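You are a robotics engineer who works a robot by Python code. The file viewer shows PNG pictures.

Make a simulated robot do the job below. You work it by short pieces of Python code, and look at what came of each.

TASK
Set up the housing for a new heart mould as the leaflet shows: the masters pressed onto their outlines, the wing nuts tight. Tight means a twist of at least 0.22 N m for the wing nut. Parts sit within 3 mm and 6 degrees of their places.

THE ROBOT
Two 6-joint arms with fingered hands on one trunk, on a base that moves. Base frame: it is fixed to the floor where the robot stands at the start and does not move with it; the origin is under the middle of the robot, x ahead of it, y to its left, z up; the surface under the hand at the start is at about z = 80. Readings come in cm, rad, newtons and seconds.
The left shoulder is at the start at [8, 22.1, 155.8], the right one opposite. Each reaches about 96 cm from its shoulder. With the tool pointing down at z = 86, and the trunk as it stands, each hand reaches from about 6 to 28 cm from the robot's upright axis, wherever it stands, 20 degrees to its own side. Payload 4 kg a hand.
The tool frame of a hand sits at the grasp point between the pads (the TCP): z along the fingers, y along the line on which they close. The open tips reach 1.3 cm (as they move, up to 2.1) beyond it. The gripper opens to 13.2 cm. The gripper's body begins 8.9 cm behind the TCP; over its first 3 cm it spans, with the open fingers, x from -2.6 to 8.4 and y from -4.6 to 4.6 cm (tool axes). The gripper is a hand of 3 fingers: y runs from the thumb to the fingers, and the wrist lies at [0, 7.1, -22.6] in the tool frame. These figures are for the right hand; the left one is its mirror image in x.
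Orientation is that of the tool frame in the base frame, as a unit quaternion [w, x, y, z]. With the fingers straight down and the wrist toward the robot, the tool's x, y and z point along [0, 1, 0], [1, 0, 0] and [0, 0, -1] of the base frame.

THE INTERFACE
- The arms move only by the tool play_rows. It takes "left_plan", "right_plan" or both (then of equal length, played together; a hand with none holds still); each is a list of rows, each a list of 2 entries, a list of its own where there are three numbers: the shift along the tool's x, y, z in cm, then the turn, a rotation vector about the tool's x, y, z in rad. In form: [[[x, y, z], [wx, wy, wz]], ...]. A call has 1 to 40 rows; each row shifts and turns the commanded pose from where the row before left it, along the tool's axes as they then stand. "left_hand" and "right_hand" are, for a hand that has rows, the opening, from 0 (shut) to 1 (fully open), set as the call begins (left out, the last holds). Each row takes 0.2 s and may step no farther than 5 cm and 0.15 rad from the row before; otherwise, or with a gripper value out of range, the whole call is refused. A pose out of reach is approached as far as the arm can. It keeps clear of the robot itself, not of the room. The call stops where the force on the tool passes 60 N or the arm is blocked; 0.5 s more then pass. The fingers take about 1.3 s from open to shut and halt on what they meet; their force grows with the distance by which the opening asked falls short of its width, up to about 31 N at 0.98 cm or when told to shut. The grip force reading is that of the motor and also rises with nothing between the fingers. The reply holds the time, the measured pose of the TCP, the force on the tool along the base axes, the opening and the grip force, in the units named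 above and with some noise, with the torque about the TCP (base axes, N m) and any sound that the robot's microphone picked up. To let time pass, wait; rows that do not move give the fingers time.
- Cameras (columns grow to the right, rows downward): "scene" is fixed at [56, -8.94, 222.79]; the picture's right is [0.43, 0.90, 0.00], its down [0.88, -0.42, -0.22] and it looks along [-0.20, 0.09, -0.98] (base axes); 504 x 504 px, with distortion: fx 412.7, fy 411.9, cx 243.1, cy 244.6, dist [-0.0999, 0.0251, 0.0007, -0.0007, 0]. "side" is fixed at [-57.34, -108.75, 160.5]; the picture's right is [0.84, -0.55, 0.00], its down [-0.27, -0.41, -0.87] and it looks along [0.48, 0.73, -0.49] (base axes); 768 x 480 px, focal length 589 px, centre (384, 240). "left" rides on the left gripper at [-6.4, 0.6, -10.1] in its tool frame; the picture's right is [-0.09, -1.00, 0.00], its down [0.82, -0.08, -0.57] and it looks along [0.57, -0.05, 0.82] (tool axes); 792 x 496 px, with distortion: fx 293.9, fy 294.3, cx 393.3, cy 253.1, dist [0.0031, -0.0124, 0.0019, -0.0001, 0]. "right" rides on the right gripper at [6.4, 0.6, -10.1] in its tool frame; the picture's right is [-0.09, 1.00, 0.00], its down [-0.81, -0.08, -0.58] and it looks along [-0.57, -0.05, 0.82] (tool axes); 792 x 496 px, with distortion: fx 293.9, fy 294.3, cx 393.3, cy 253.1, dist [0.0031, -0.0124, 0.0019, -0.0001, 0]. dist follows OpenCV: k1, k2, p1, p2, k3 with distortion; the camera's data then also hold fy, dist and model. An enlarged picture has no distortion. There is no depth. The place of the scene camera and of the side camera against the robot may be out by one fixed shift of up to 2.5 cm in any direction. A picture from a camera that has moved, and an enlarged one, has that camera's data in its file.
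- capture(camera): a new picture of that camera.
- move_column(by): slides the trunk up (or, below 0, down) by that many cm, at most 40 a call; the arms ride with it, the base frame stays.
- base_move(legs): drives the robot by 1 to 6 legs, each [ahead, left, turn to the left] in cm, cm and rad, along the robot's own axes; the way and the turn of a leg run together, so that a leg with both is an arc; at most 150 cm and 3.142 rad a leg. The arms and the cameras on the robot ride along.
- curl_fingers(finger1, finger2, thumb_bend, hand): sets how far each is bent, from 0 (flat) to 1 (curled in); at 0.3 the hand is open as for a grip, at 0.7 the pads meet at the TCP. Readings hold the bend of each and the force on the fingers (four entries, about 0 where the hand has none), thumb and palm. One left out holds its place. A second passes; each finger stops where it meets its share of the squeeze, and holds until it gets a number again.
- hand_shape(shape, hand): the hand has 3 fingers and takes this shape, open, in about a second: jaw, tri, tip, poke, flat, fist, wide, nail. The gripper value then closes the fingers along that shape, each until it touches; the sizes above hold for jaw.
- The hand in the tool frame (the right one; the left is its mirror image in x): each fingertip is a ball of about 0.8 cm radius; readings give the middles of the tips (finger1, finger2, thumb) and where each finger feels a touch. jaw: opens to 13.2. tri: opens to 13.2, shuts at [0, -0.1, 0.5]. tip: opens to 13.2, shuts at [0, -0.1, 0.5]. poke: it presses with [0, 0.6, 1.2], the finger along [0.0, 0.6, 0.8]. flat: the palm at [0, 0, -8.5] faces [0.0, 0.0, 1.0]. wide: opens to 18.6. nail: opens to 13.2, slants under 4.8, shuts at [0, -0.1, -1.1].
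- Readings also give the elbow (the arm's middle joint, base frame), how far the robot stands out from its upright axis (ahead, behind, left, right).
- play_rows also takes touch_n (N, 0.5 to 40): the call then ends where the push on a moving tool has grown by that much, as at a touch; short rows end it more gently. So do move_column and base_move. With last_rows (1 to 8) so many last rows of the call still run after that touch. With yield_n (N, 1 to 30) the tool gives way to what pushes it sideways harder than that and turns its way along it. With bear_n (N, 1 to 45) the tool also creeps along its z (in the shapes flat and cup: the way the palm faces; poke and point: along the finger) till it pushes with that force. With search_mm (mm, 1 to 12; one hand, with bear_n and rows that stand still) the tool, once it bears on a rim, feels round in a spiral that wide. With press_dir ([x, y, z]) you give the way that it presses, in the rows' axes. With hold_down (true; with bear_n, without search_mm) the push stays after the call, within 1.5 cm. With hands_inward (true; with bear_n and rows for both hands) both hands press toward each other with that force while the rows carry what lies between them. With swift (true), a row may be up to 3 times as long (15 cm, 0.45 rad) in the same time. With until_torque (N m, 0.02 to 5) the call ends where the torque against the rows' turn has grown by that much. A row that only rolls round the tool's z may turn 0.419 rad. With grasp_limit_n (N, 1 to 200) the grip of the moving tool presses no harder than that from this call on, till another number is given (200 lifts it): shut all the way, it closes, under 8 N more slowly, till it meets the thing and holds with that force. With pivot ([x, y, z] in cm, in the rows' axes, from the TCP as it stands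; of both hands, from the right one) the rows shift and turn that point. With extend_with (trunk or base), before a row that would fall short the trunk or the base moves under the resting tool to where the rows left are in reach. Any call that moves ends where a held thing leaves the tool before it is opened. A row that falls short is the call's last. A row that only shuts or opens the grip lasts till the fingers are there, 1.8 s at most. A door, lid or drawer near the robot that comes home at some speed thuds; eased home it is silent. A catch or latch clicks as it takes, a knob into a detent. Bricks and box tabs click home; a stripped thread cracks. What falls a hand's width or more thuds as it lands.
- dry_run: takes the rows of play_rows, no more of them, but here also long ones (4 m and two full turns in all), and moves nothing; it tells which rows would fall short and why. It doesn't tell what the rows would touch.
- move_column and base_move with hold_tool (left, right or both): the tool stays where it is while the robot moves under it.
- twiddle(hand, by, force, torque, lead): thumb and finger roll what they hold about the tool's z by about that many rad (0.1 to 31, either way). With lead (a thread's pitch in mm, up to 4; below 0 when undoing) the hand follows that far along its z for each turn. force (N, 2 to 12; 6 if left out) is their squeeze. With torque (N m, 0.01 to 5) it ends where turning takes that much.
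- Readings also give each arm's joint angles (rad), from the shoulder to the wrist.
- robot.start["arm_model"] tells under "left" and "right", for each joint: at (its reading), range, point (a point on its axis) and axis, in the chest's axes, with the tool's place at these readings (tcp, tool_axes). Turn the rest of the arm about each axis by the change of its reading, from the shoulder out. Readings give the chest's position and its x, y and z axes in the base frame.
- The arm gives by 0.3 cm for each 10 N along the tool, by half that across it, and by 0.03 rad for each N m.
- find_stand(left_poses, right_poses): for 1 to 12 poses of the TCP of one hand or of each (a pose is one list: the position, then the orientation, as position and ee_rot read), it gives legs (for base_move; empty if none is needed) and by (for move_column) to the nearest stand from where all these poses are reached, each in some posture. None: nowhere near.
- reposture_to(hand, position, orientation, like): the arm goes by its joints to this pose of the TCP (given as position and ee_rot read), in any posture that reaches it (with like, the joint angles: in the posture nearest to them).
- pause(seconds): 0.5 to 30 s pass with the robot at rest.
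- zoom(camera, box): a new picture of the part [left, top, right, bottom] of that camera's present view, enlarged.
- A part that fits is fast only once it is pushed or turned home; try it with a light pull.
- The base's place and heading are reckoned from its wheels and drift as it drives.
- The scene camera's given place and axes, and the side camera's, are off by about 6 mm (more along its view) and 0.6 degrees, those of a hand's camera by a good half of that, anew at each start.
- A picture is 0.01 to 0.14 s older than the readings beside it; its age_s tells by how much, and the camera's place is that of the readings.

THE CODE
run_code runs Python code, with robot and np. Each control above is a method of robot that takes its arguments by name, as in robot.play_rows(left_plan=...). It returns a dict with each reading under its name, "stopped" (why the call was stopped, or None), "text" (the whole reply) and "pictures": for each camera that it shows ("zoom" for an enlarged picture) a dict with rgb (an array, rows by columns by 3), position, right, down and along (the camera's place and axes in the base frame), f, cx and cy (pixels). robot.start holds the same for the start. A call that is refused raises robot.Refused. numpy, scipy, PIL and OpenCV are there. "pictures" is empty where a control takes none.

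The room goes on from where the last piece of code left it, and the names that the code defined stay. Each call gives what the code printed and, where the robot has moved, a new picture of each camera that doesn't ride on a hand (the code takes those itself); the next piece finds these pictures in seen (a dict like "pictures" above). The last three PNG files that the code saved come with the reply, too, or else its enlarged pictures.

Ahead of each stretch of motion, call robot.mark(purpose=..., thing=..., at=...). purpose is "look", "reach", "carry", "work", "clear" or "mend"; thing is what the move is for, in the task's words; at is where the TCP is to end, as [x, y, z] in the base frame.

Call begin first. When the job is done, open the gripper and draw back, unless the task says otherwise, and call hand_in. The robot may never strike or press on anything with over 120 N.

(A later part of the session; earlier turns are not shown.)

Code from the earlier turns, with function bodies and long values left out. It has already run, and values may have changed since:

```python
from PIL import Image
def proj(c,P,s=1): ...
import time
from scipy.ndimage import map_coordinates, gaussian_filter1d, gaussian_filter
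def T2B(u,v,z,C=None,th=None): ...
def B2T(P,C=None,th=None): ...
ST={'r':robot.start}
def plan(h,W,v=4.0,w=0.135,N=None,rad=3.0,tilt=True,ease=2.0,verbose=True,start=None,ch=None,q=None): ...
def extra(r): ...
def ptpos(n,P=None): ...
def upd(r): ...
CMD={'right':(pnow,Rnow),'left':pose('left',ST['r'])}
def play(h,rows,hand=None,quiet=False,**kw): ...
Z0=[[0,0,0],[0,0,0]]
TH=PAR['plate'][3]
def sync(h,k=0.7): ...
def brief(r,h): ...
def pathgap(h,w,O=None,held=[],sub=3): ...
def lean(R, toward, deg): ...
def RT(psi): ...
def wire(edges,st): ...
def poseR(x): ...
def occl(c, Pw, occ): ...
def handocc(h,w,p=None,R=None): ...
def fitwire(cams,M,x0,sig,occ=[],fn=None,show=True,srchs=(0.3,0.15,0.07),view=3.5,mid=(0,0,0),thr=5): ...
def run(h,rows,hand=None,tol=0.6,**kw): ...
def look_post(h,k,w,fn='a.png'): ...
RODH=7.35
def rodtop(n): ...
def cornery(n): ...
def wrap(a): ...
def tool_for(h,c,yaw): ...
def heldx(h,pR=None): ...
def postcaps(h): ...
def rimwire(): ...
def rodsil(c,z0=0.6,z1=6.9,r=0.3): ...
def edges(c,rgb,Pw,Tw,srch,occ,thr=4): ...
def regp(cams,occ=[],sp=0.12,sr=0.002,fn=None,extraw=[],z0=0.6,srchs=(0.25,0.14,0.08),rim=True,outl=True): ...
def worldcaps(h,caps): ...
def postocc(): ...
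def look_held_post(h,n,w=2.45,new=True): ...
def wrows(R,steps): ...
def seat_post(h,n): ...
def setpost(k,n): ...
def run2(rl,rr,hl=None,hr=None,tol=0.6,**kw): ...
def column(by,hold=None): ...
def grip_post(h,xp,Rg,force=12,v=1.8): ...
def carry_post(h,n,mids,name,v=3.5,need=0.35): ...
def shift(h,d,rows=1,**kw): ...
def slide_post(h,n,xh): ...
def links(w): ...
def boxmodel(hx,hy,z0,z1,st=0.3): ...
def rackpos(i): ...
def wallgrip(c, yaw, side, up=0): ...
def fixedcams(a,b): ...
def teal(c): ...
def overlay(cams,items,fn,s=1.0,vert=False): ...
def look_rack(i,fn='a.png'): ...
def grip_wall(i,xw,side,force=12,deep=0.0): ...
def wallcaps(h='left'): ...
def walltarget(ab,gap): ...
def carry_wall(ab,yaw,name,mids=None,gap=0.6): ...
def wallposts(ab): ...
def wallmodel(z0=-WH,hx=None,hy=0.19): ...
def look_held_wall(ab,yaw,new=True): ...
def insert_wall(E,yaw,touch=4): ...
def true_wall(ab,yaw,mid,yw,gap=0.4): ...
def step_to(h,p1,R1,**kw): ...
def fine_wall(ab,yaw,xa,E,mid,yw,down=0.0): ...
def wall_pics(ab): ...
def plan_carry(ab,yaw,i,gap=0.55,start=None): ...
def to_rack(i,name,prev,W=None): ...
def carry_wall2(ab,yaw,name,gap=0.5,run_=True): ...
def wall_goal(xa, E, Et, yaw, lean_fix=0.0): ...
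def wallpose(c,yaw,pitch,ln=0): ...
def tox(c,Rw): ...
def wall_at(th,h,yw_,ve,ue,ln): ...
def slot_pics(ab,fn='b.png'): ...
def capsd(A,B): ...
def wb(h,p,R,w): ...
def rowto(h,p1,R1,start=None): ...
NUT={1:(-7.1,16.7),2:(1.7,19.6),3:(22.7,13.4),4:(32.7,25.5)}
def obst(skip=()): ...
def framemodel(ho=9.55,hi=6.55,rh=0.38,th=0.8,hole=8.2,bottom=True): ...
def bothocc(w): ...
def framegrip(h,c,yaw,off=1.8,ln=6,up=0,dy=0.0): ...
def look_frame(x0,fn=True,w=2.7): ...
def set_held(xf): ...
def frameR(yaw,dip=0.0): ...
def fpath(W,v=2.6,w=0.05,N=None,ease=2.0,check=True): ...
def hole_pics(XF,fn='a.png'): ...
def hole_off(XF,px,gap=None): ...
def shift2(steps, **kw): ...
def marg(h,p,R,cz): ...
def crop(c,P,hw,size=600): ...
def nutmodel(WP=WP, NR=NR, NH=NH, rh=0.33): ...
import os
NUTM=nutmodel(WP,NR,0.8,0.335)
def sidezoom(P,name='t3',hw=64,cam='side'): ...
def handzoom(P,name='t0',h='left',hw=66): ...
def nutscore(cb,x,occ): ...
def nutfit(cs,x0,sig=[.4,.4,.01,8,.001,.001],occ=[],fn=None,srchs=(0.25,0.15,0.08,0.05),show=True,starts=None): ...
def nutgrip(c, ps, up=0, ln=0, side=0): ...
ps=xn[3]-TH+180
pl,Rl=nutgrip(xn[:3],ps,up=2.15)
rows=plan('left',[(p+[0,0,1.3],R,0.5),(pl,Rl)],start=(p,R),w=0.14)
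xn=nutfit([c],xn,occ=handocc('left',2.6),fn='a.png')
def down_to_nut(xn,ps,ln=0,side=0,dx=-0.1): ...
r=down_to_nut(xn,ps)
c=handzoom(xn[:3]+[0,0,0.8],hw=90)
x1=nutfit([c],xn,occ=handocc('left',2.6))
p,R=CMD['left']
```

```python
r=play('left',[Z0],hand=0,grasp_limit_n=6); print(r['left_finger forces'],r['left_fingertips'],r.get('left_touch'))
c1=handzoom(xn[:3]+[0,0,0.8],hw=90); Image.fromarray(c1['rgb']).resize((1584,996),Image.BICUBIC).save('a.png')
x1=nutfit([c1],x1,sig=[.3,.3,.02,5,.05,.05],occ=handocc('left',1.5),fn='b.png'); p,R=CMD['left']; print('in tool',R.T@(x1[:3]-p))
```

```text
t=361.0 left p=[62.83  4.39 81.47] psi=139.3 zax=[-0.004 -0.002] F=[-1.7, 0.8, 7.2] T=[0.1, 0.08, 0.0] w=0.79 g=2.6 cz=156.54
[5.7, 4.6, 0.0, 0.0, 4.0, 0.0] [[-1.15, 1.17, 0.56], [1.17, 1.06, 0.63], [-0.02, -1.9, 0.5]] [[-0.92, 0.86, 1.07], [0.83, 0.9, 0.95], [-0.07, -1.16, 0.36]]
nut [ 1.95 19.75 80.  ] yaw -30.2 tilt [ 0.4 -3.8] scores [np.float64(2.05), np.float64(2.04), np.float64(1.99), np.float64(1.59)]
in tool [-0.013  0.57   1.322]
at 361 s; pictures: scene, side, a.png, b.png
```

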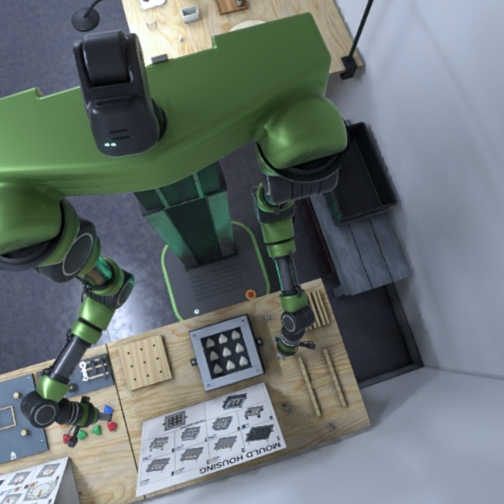

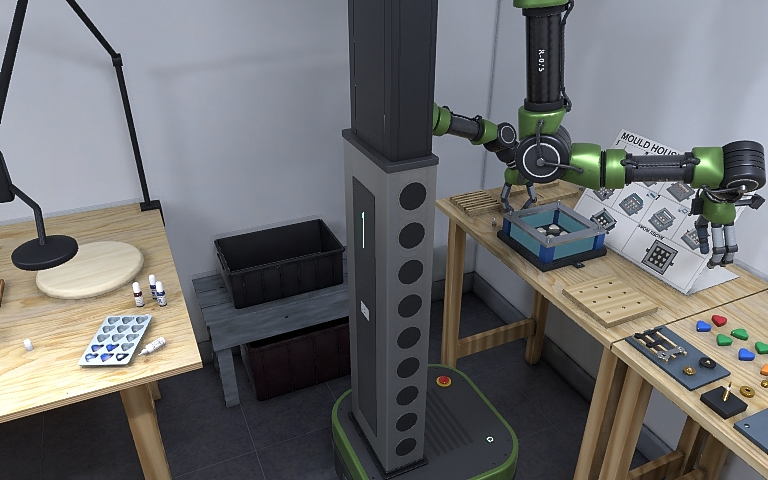

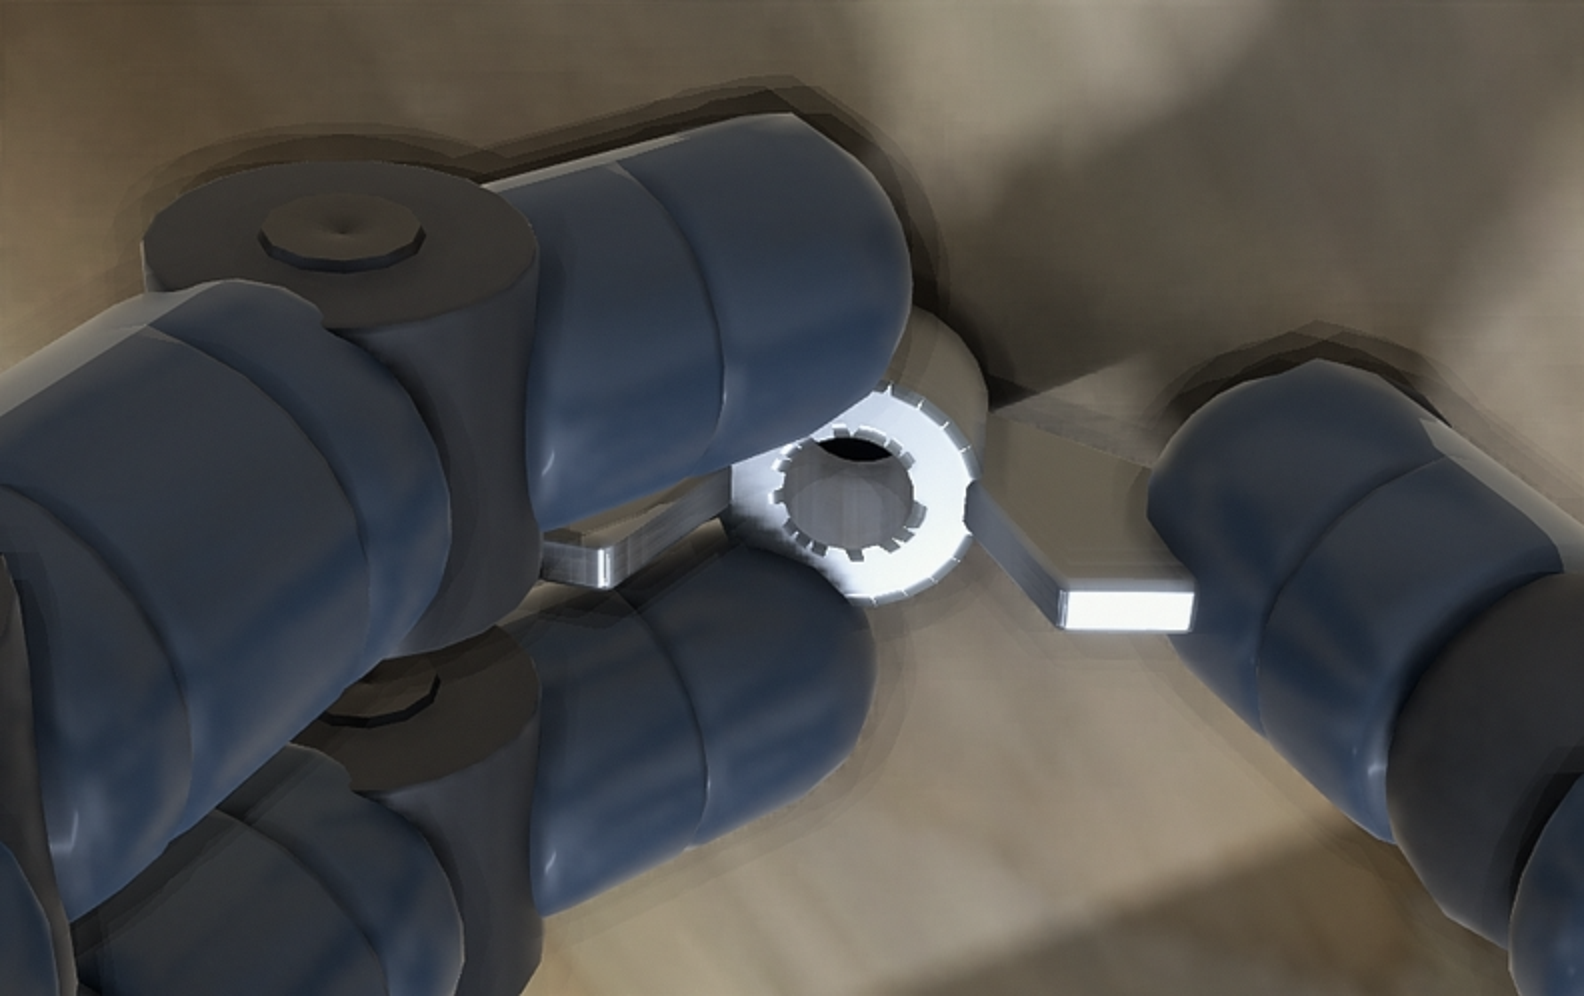

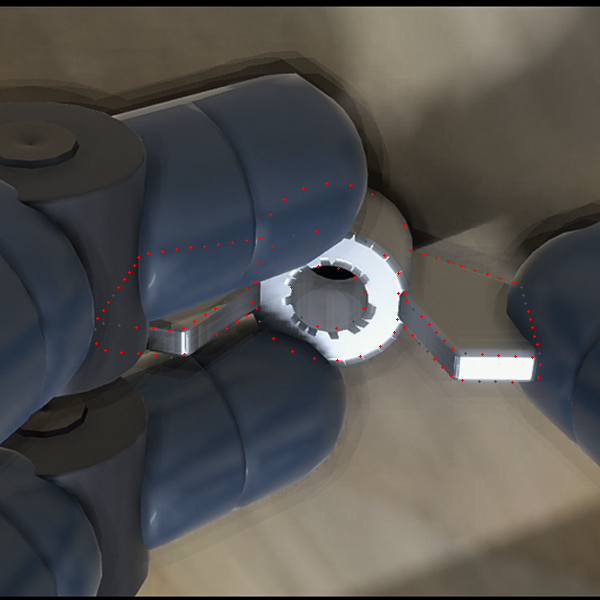

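```python
robot.mark(purpose='carry',thing='first wing nut',at=(ptpos(('rodbot',1,-1))+[0,0,RODH+1.4]).round(1).tolist())
r=play('left',wrows(R,[-0.15,-0.35,-0.6])); print(r['left_finger forces'],r['left_fingertips'],r.get('left_touch'))
c2=handzoom(x1[:3]+[0,0,1.8],'t1',hw=90); Image.fromarray(c2['rgb']).resize((1584,996),Image.BICUBIC).save('a.png')
cs=sidezoom(x1[:3]+[0,0,2],hw=20); Image.fromarray(cs['rgb']).save('c.png')
```

```text
t=362.2 left p=[62.93  4.31 82.22] psi=139.2 zax=[-0.003 -0.003] F=[-0.5, -0.3, -0.2] T=[-0.01, -0.01, 0.02] w=0.77 g=5.7 cz=156.38
[6.1, 5.7, 0.0, 0.0, 4.6, 0.0] [[-1.15, 0.96, 0.5], [1.19, 0.94, 0.51], [-0.02, -1.45, 0.32]] [[-0.69, 0.76, 1.36], [0.69, 0.69, 1.37], [0.04, -0.69, 0.48]]
at 362 s; pictures: scene, side, a.png, c.png
```

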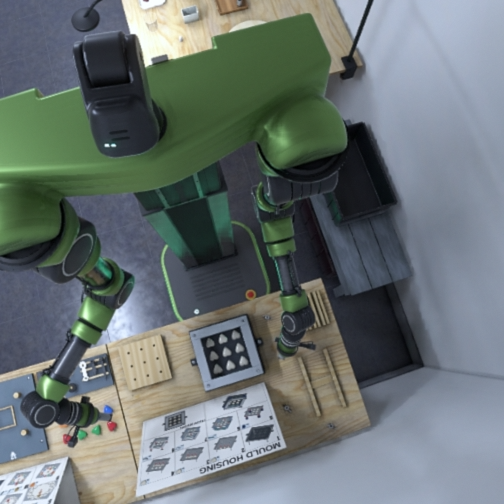

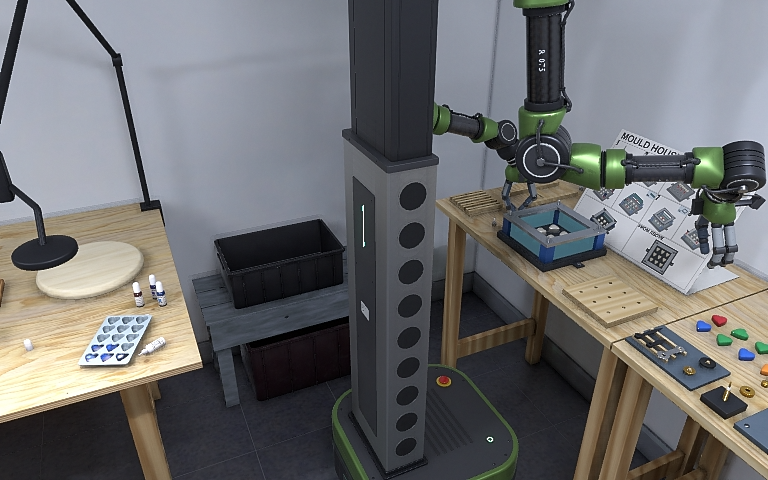

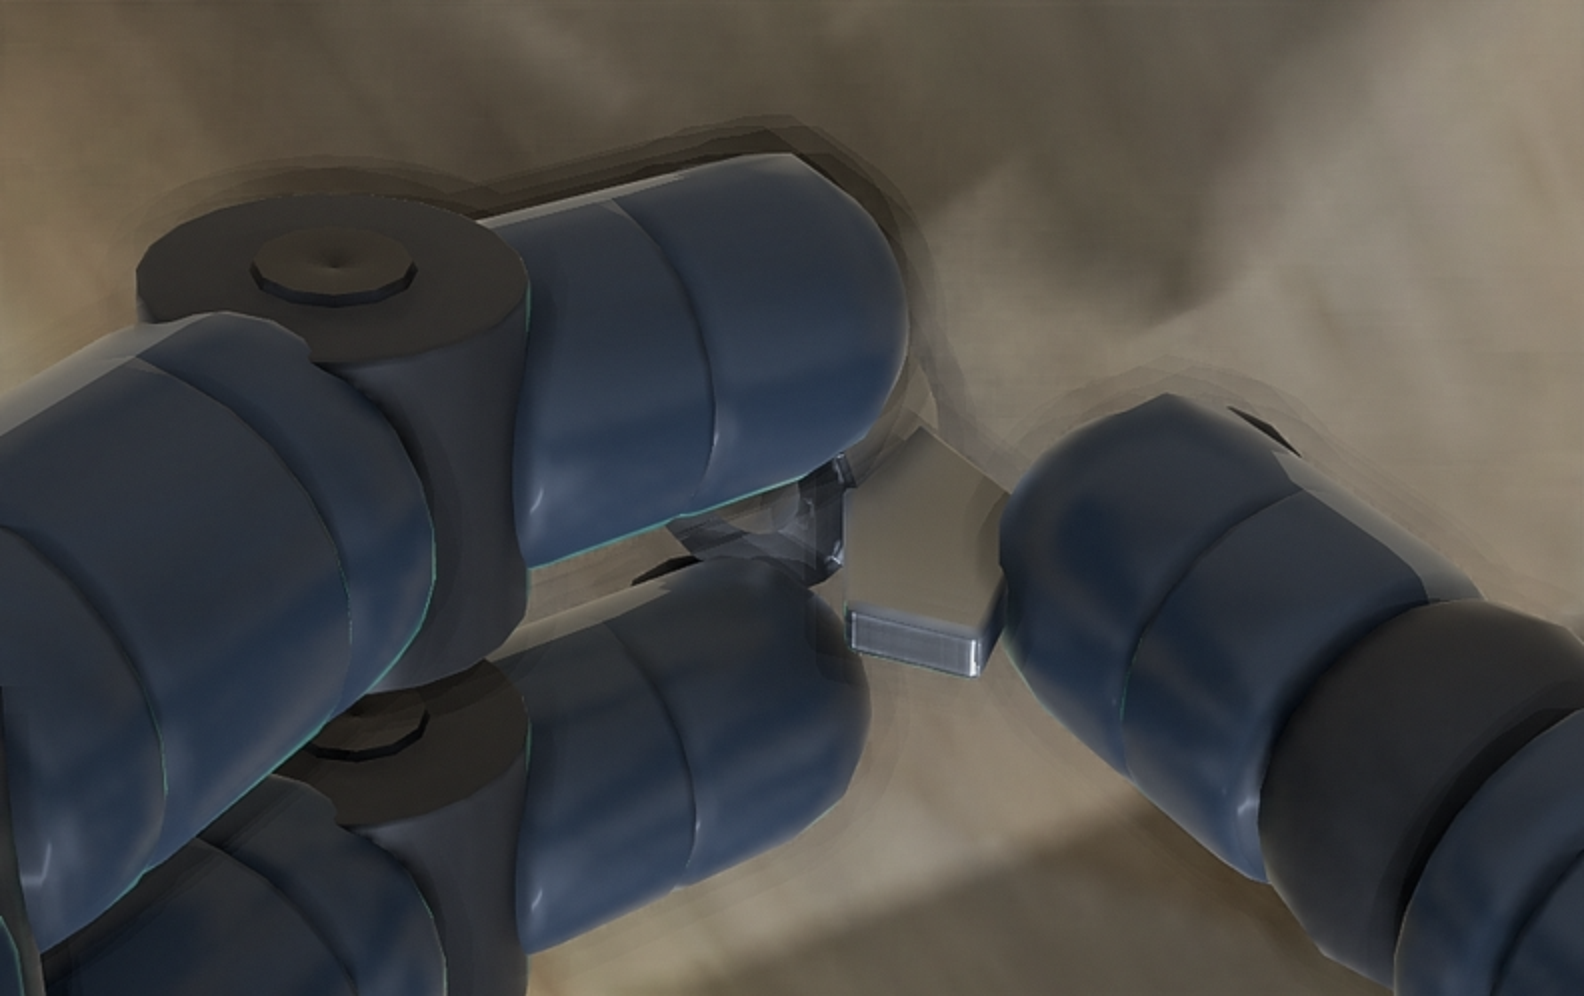

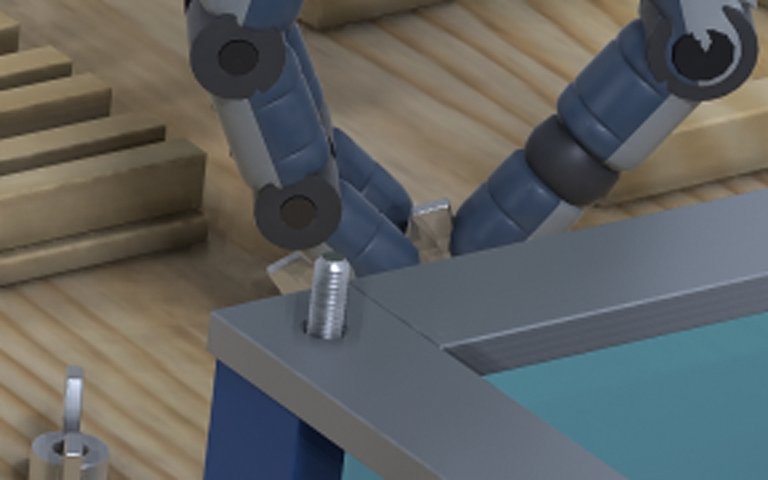

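```python
robot.mark(purpose='mend',thing='first wing nut',at=CMD['left'][0].round(1).tolist())
r=play('left',[Z0],hand=4.1/13.2); sync('left'); print(r['left_fingertips'])
c=handzoom(x1[:3]+[0,0,0.8],hw=90); xn=nutfit([c],np.r_[x1[:2],80.0,TH-31,0,0],occ=handocc('left',4.1),fn='a.png',srchs=(0.4,0.25,0.15,0.08,0.05)); p,R=CMD['left']; print('in tool',R.T@(xn[:3]-p))
```

```text
t=363.8 left p=[62.92  4.3  82.27] psi=139.2 zax=[-0.003 -0.003] F=[0.1, 0.3, -0.2] T=[0.0, -0.04, -0.01] w=4.8 g=0.0 cz=156.38
[[-1.2, 3.45, 0.42], [1.21, 3.47, 0.45], [-0.02, -2.85, 0.34]]
nut [ 1.69 19.62 80.  ] yaw -28.2 tilt [0. 0.] scores [np.float64(0.73), np.float64(0.72), np.float64(0.71), np.float64(0.71)]
in tool [0.281 0.788 2.346]
at 364 s; pictures: scene, side, a.png
```

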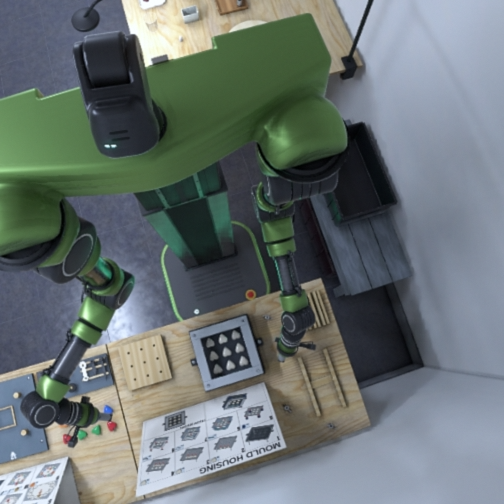

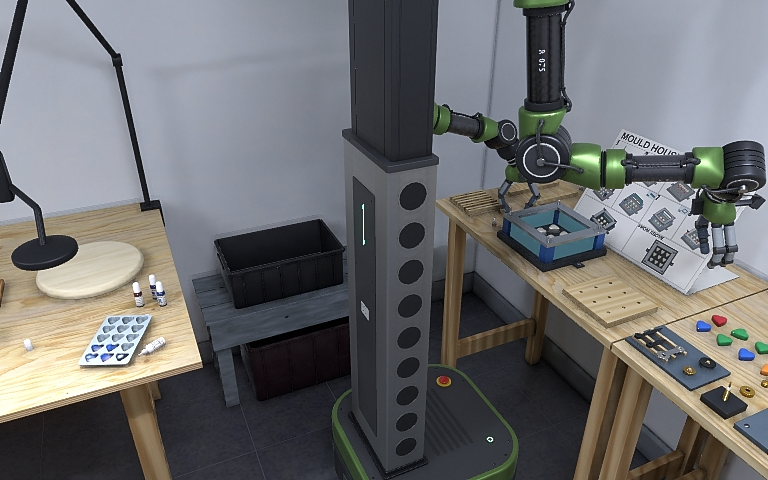

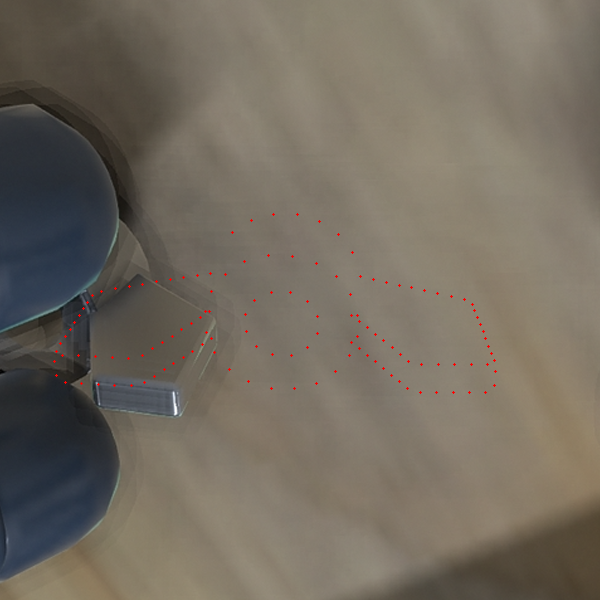

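```python
print(r['text'])
p,R=CMD['left']; P=p+R@[0,3.0,1.3]
c=handzoom(P,hw=90); Image.fromarray(c['rgb']).resize((1584,996),Image.BICUBIC).save('a.png')
cs=sidezoom(P,hw=16); Image.fromarray(cs['rgb']).resize((1229,768),Image.BICUBIC).save('c.png')
cT=sidezoom(P,'t5',30,'scene'); Image.fromarray(cT['rgb']).resize((1008,1008),Image.BICUBIC).save('b.png')
```

```text
t: 363.8
left_position: [62.92, 4.3, 82.27]
left_ee_rot: [-0.002, -0.416, 0.909, -0.001]
left_contact_force: [0.1, 0.3, -0.2]
left_mean force: [0.04, -0.1, 0.1]
left_wrist_torque: [0.0, -0.04, -0.01]
left_width: 4.8
left_finger_force: 0.0
left_shape: jaw
left_bend: [0.54, 0.54, 0.58]
left_finger forces: [3.5, 3.3, 0.0, 0.0, 0.0, 0.0]
left_fingertips: [[-1.2, 3.45, 0.42], [1.21, 3.47, 0.45], [-0.02, -2.85, 0.34]]
left_touch: [[-0.7, 3.51, 1.22], [0.72, 3.54, 1.39], -]
left_joint angles: [-0.054, -0.269, 0.0, 1.524, 0.527, -0.693, 2.314]
left_elbow: [26.76, 15.28, 119.33]
right_position: [57.06, -56.07, 97.88]
right_ee_rot: [0.029, 0.953, -0.291, 0.08]
right_contact_force: [1.3, 0.8, 0.4]
right_mean force: [0.15, 0.06, 0.12]
right_wrist_torque: [-0.03, 0.0, -0.02]
right_width: 3.68
right_finger_force: 0.1
right_shape: tip
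right_bend: [0.59, 0.59, 0.59]
right_finger forces: [0.0, 0.0, 0.0, 0.0, 0.1, 0.1]
right_fingertips: [[1.27, 2.64, 0.53], [-1.17, 2.64, 0.52], [-0.01, -2.64, 0.39]]
right_joint angles: [0.766, -0.012, 0.0, 1.733, 0.716, -1.758, 1.318]
right_elbow: [28.97, -32.48, 118.89]
left joints allow a turn about the tool's z of: [5.76, -0.349]
trunk travel left (down, up): [-81.7, 2.3]
robot x, y, heading: [22.07, -6.75, -0.141]
stands out: [48.0, 29.0, 29.5, 55.0]
chest position: [22.08, -7.0, 156.38]
chest axes: [[0.99, -0.1412, -0.0012], [0.1412, 0.99, 0.0005], [0.0012, -0.0007, 1.0]]
at 364 s; pictures: a.png, c.png, b.png
```

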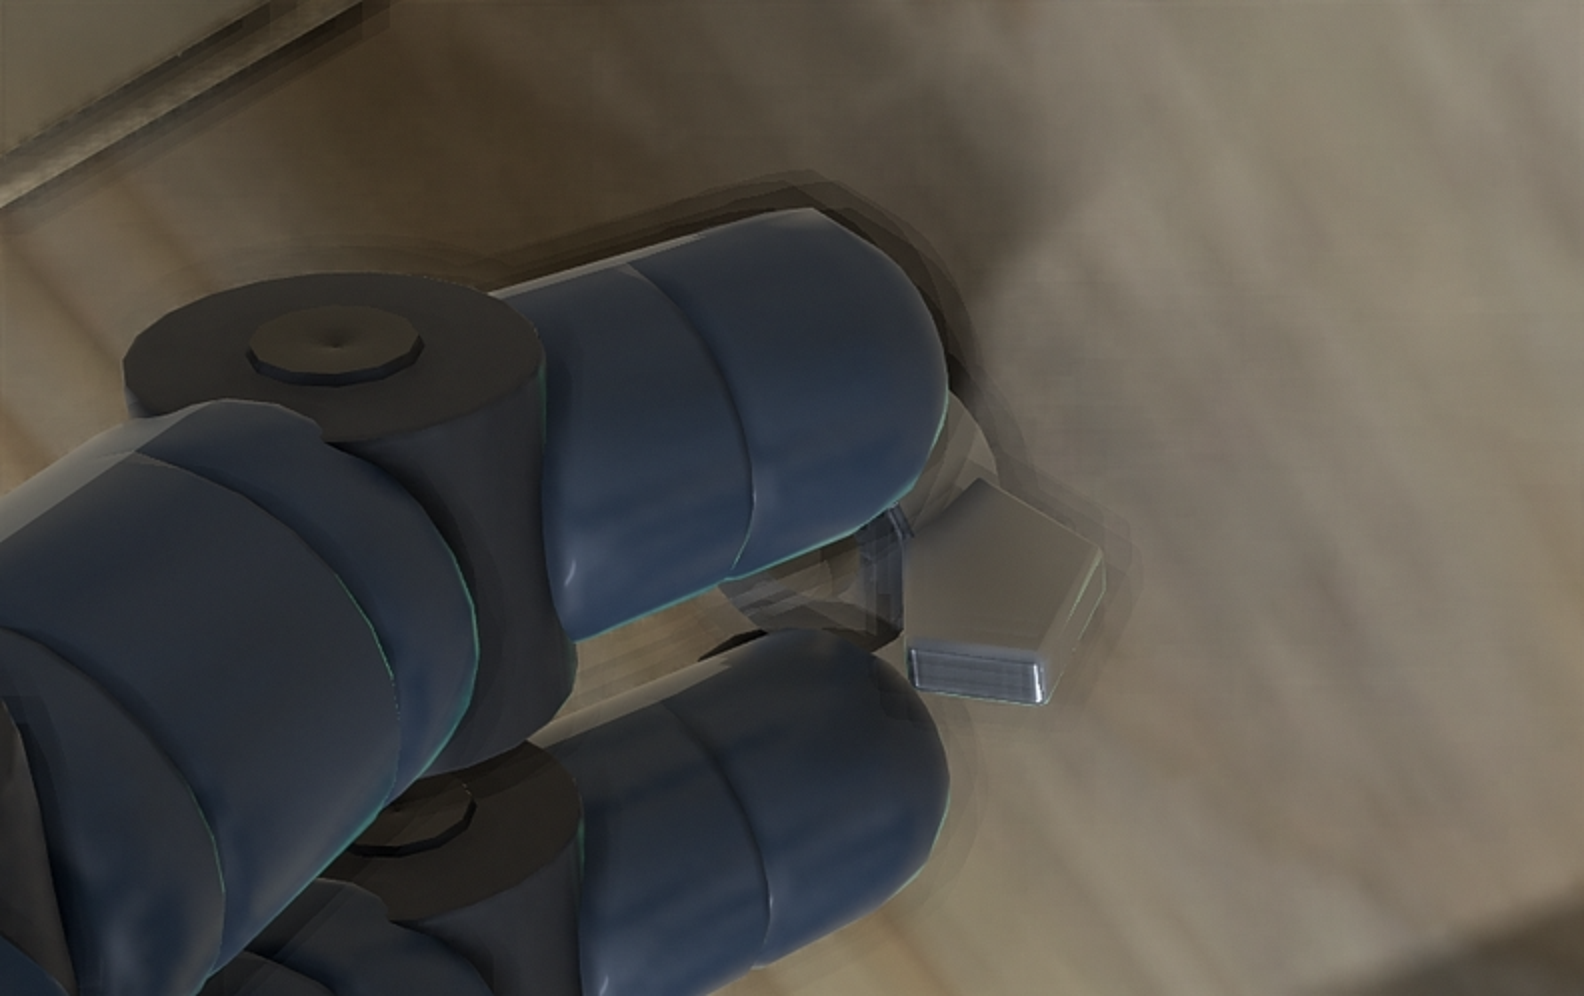

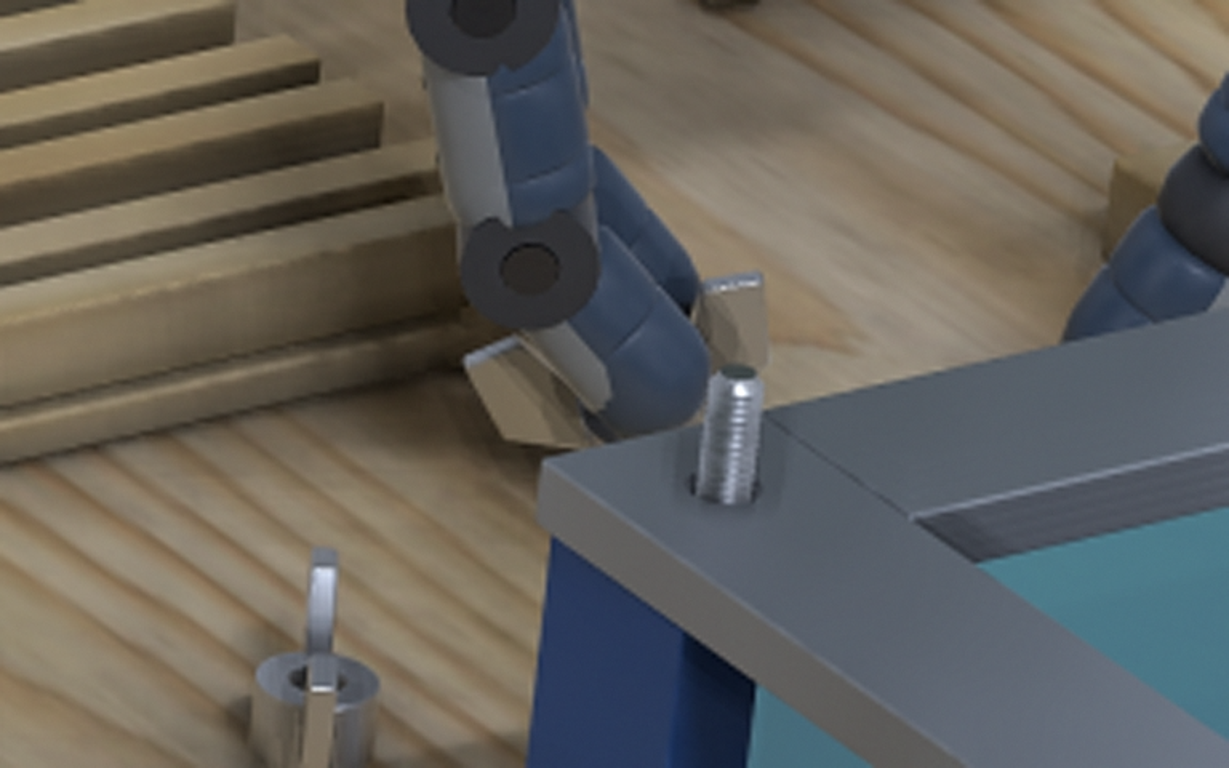

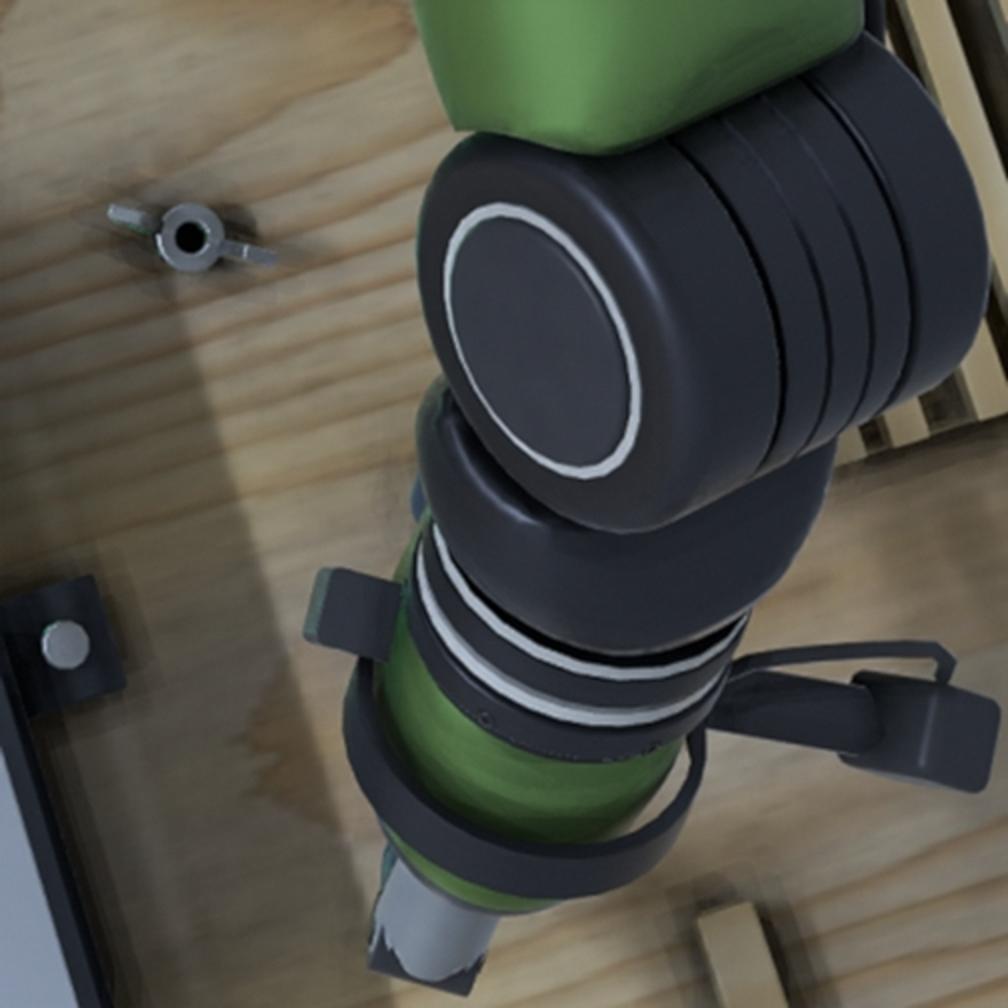

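```python
p,R=CMD['left']
r=play('left',wrows(R,[0.12,0.12,0.1,0.1]),touch_n=2.5); print(r['left_finger forces'],r['left_fingertips'],r.get('left_touch'),r['left_mean force'] if 'left_mean force' in r else '')
P=CMD['left'][0]+R@[0,3.0,1.3]
c=handzoom(P,hw=90); Image.fromarray(c['rgb']).save('a.png')
cs=sidezoom(P,hw=16); Image.fromarray(cs['rgb']).save('c.png')
```

```text
t=365.5 left p=[63.    4.4  82.09] psi=139.2 zax=[-0.003 -0.003] F=[-1.1, -0.3, 0.4] T=[-0.01, 0.03, 0.0] w=4.09 g=0.1 cz=156.39
[3.1, 3.4, 0.1, 0.0, 0.0, 0.0] [[-1.21, 2.75, 0.47], [1.24, 2.77, 0.45], [-0.02, -2.85, 0.34]] [[-0.69, 2.77, 1.28], [0.66, 2.68, 1.32], None]
at 366 s; pictures: scene, side, a.png, c.png
```

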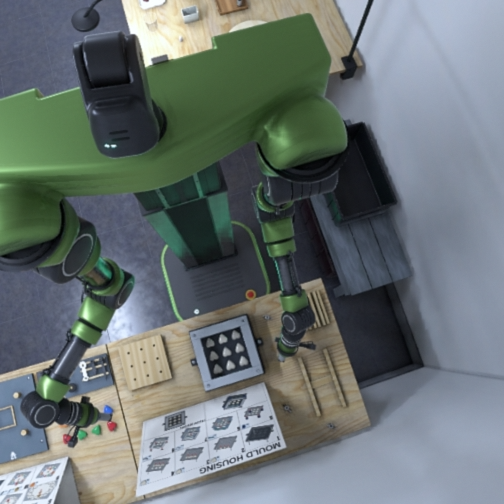

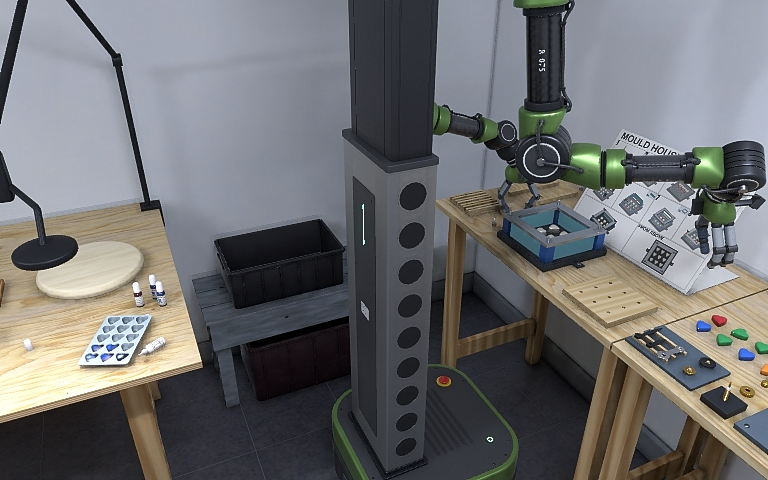

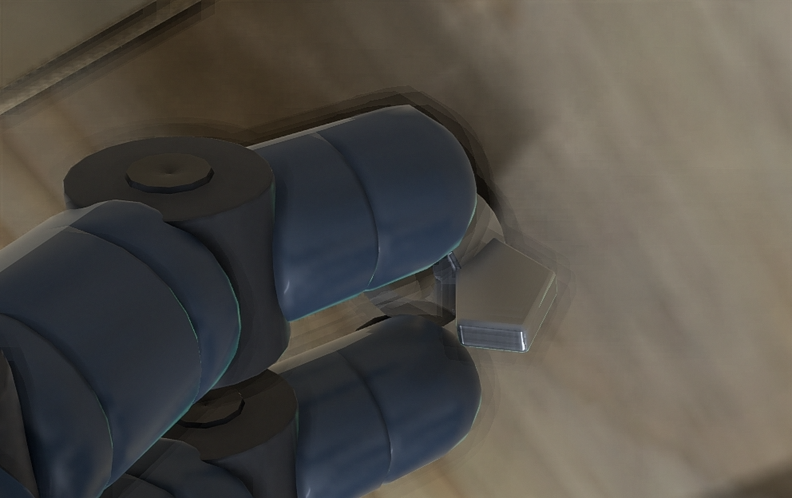

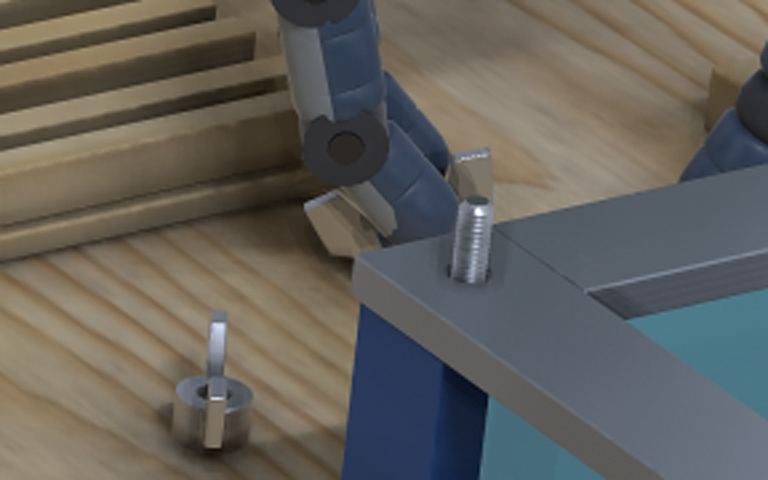

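```python
print(CMD['left'][0])
r=play('left',[Z0,Z0]+[[[0,-0.1,0],[0,0,0]]]*6+[Z0,Z0],bear_n=2); print(r['left_finger forces'],r['left_fingertips'],r.get('left_touch'),r.get('left_mean force'))
P=CMD['left'][0]+R@[0,2.7,1.0]
c=handzoom(P,hw=90); Image.fromarray(c['rgb']).save('a.png')
cs=sidezoom(P,hw=16); Image.fromarray(cs['rgb']).save('c.png')
```

```text
[62.891  4.276 81.906]
t=367.9 left p=[63.32  3.97 81.99] psi=139.2 zax=[-0.003 -0.003] F=[-0.7, 1.1, 1.8] T=[0.02, 0.06, -0.01] w=4.1 g=0.1 cz=156.39
[2.1, 1.6, 0.0, 0.0, 0.0, 0.1] [[-1.21, 2.75, 0.47], [1.14, 2.84, 0.56], [-0.02, -2.85, 0.34]] [[-0.64, 2.85, 1.18], [0.71, 2.76, 1.08], None] [-0.12, 0.64, 2.25]
at 368 s; pictures: scene, side, a.png, c.png
```

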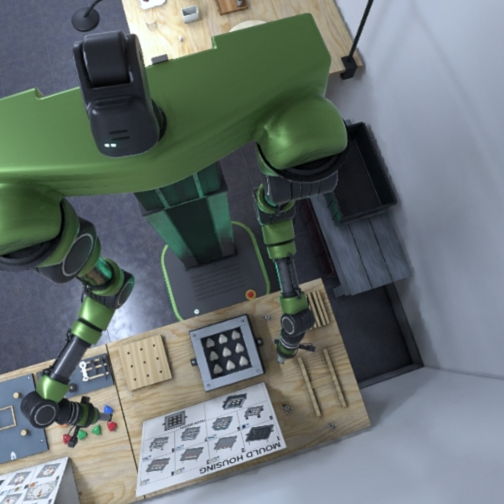

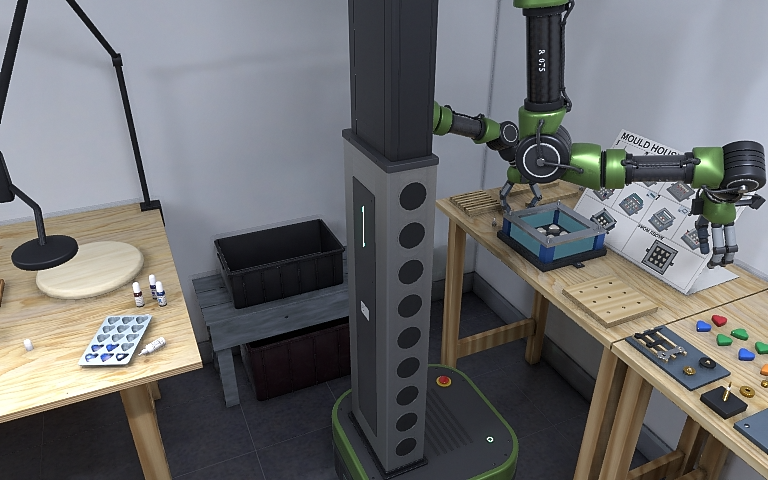

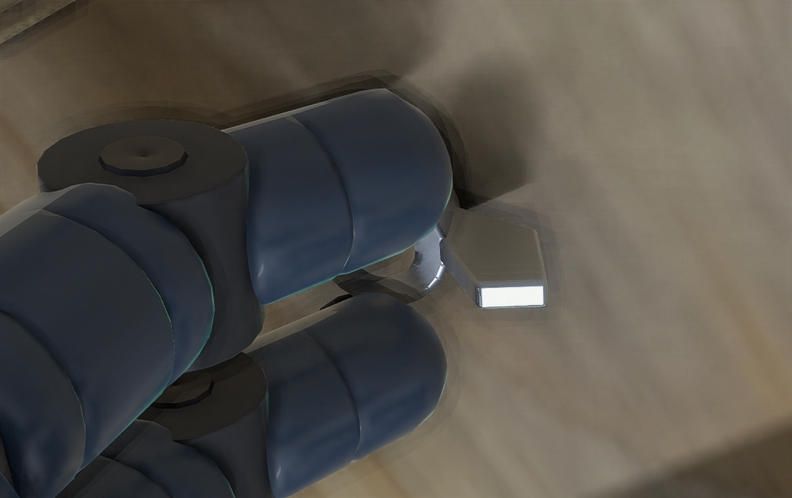

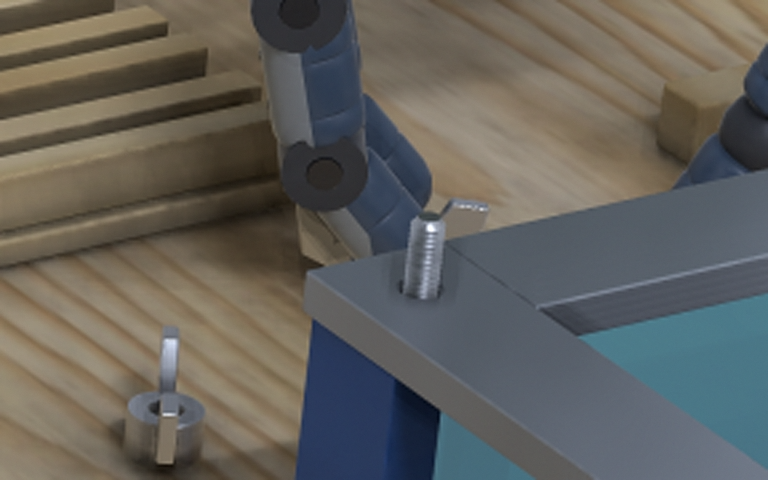

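```python
print(ST['r']['left_bend'])
r=upd(robot.curl_fingers(finger1=0.48,hand='left')); brief(r,'left'); print(extra(r),r['left_bend'],r['left_finger forces'],r['left_fingertips'],r.get('left_touch'))
c=handzoom(P,hw=100); Image.fromarray(c['rgb']).save('a.png')
cs=sidezoom(P,hw=16); Image.fromarray(cs['rgb']).save('c.png')
```

```text
[0.58, 0.57, 0.58]
t=369.3 left p=[63.34  3.94 82.  ] psi=139.2 zax=[-0.003 -0.003] F=[0.4, -0.4, 1.2] T=[-0.02, 0.04, 0.02] w=5.4 g=0.8 cz=156.38
[] [0.51, 0.58, 0.58] [0.0, 1.0, 0.1, 0.1, 0.0, 0.0] [[-1.21, 3.94, 0.53], [1.26, 2.83, 0.61], [-0.02, -2.85, 0.34]] [None, [0.68, 2.75, 1.01], None]
at 369 s; pictures: scene, side, a.png, c.png
```

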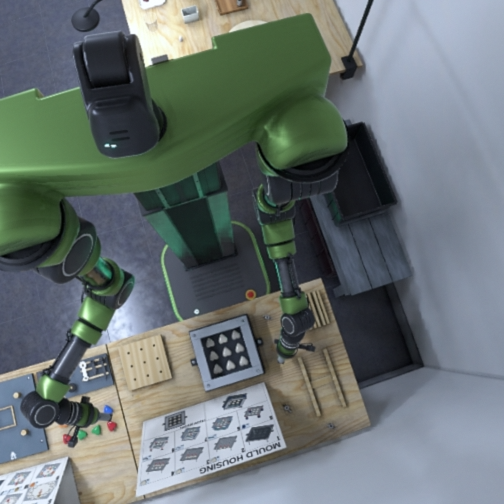

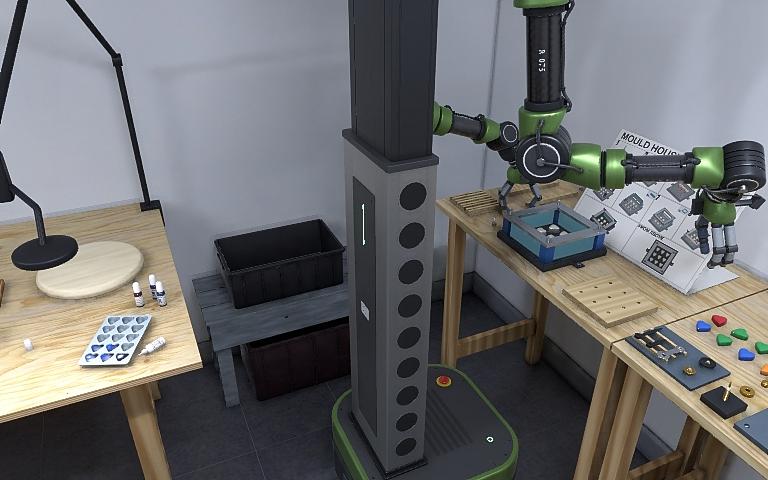

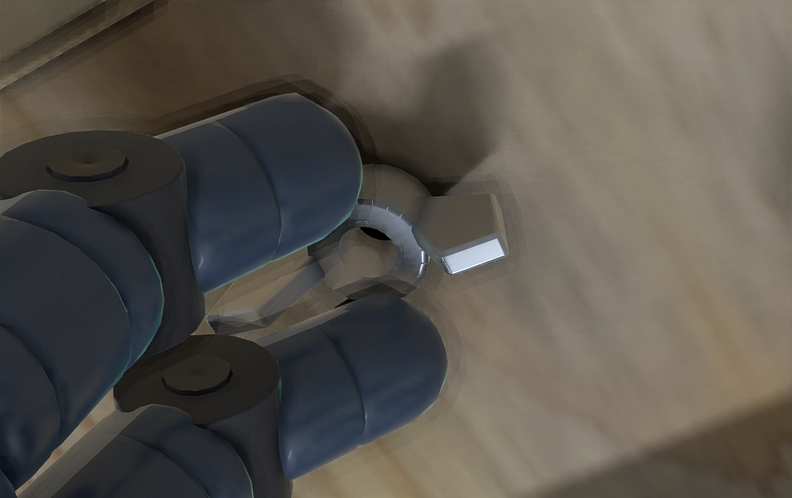

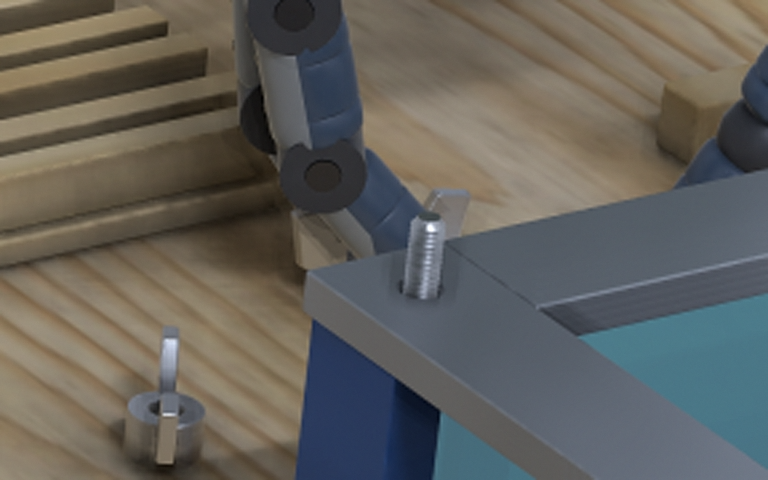

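```python
sync('left'); p,R=CMD['left']
r=play('left',wrows(R,[-0.3,-0.6,-0.7])); print(r['left_finger forces'],r['left_fingertips']); sync('left')
P0=(p+R@[0,2.9,0])*[1,1,0]+[0,0,80]
c=handzoom(P0+[0,0,0.8],hw=80); xn=nutfit([c],np.r_[P0,TH+170,0,0],occ=handocc('left',5.0),fn='a.png',srchs=(0.4,0.25,0.15,0.08,0.05)); p,R=CMD['left']; print('in tool',R.T@(xn[:3]-p))
cs=sidezoom(P0+[0,0,1.5],hw=16); Image.fromarray(cs['rgb']).save('c.png')
```

```text
t=370.4 left p=[63.52  3.97 83.59] psi=139.2 zax=[-0.003 -0.003] F=[0.2, -0.6, 1.3] T=[0.02, -0.02, 0.01] w=5.9 g=0.1 cz=156.38
[0.0, 0.0, 0.0, 0.0, 0.0, 0.0] [[-1.21, 4.43, 0.55], [1.26, 2.83, 0.61], [-0.02, -2.85, 0.34]]
nut [ 0.28 20.77 80.  ] yaw 171.6 tilt [ 0. -0.] scores [np.float64(2.06), np.float64(2.06), np.float64(2.06), np.float64(2.06)]
in tool [0.095 3.148 3.456]
at 370 s; pictures: scene, side, a.png, c.png
```

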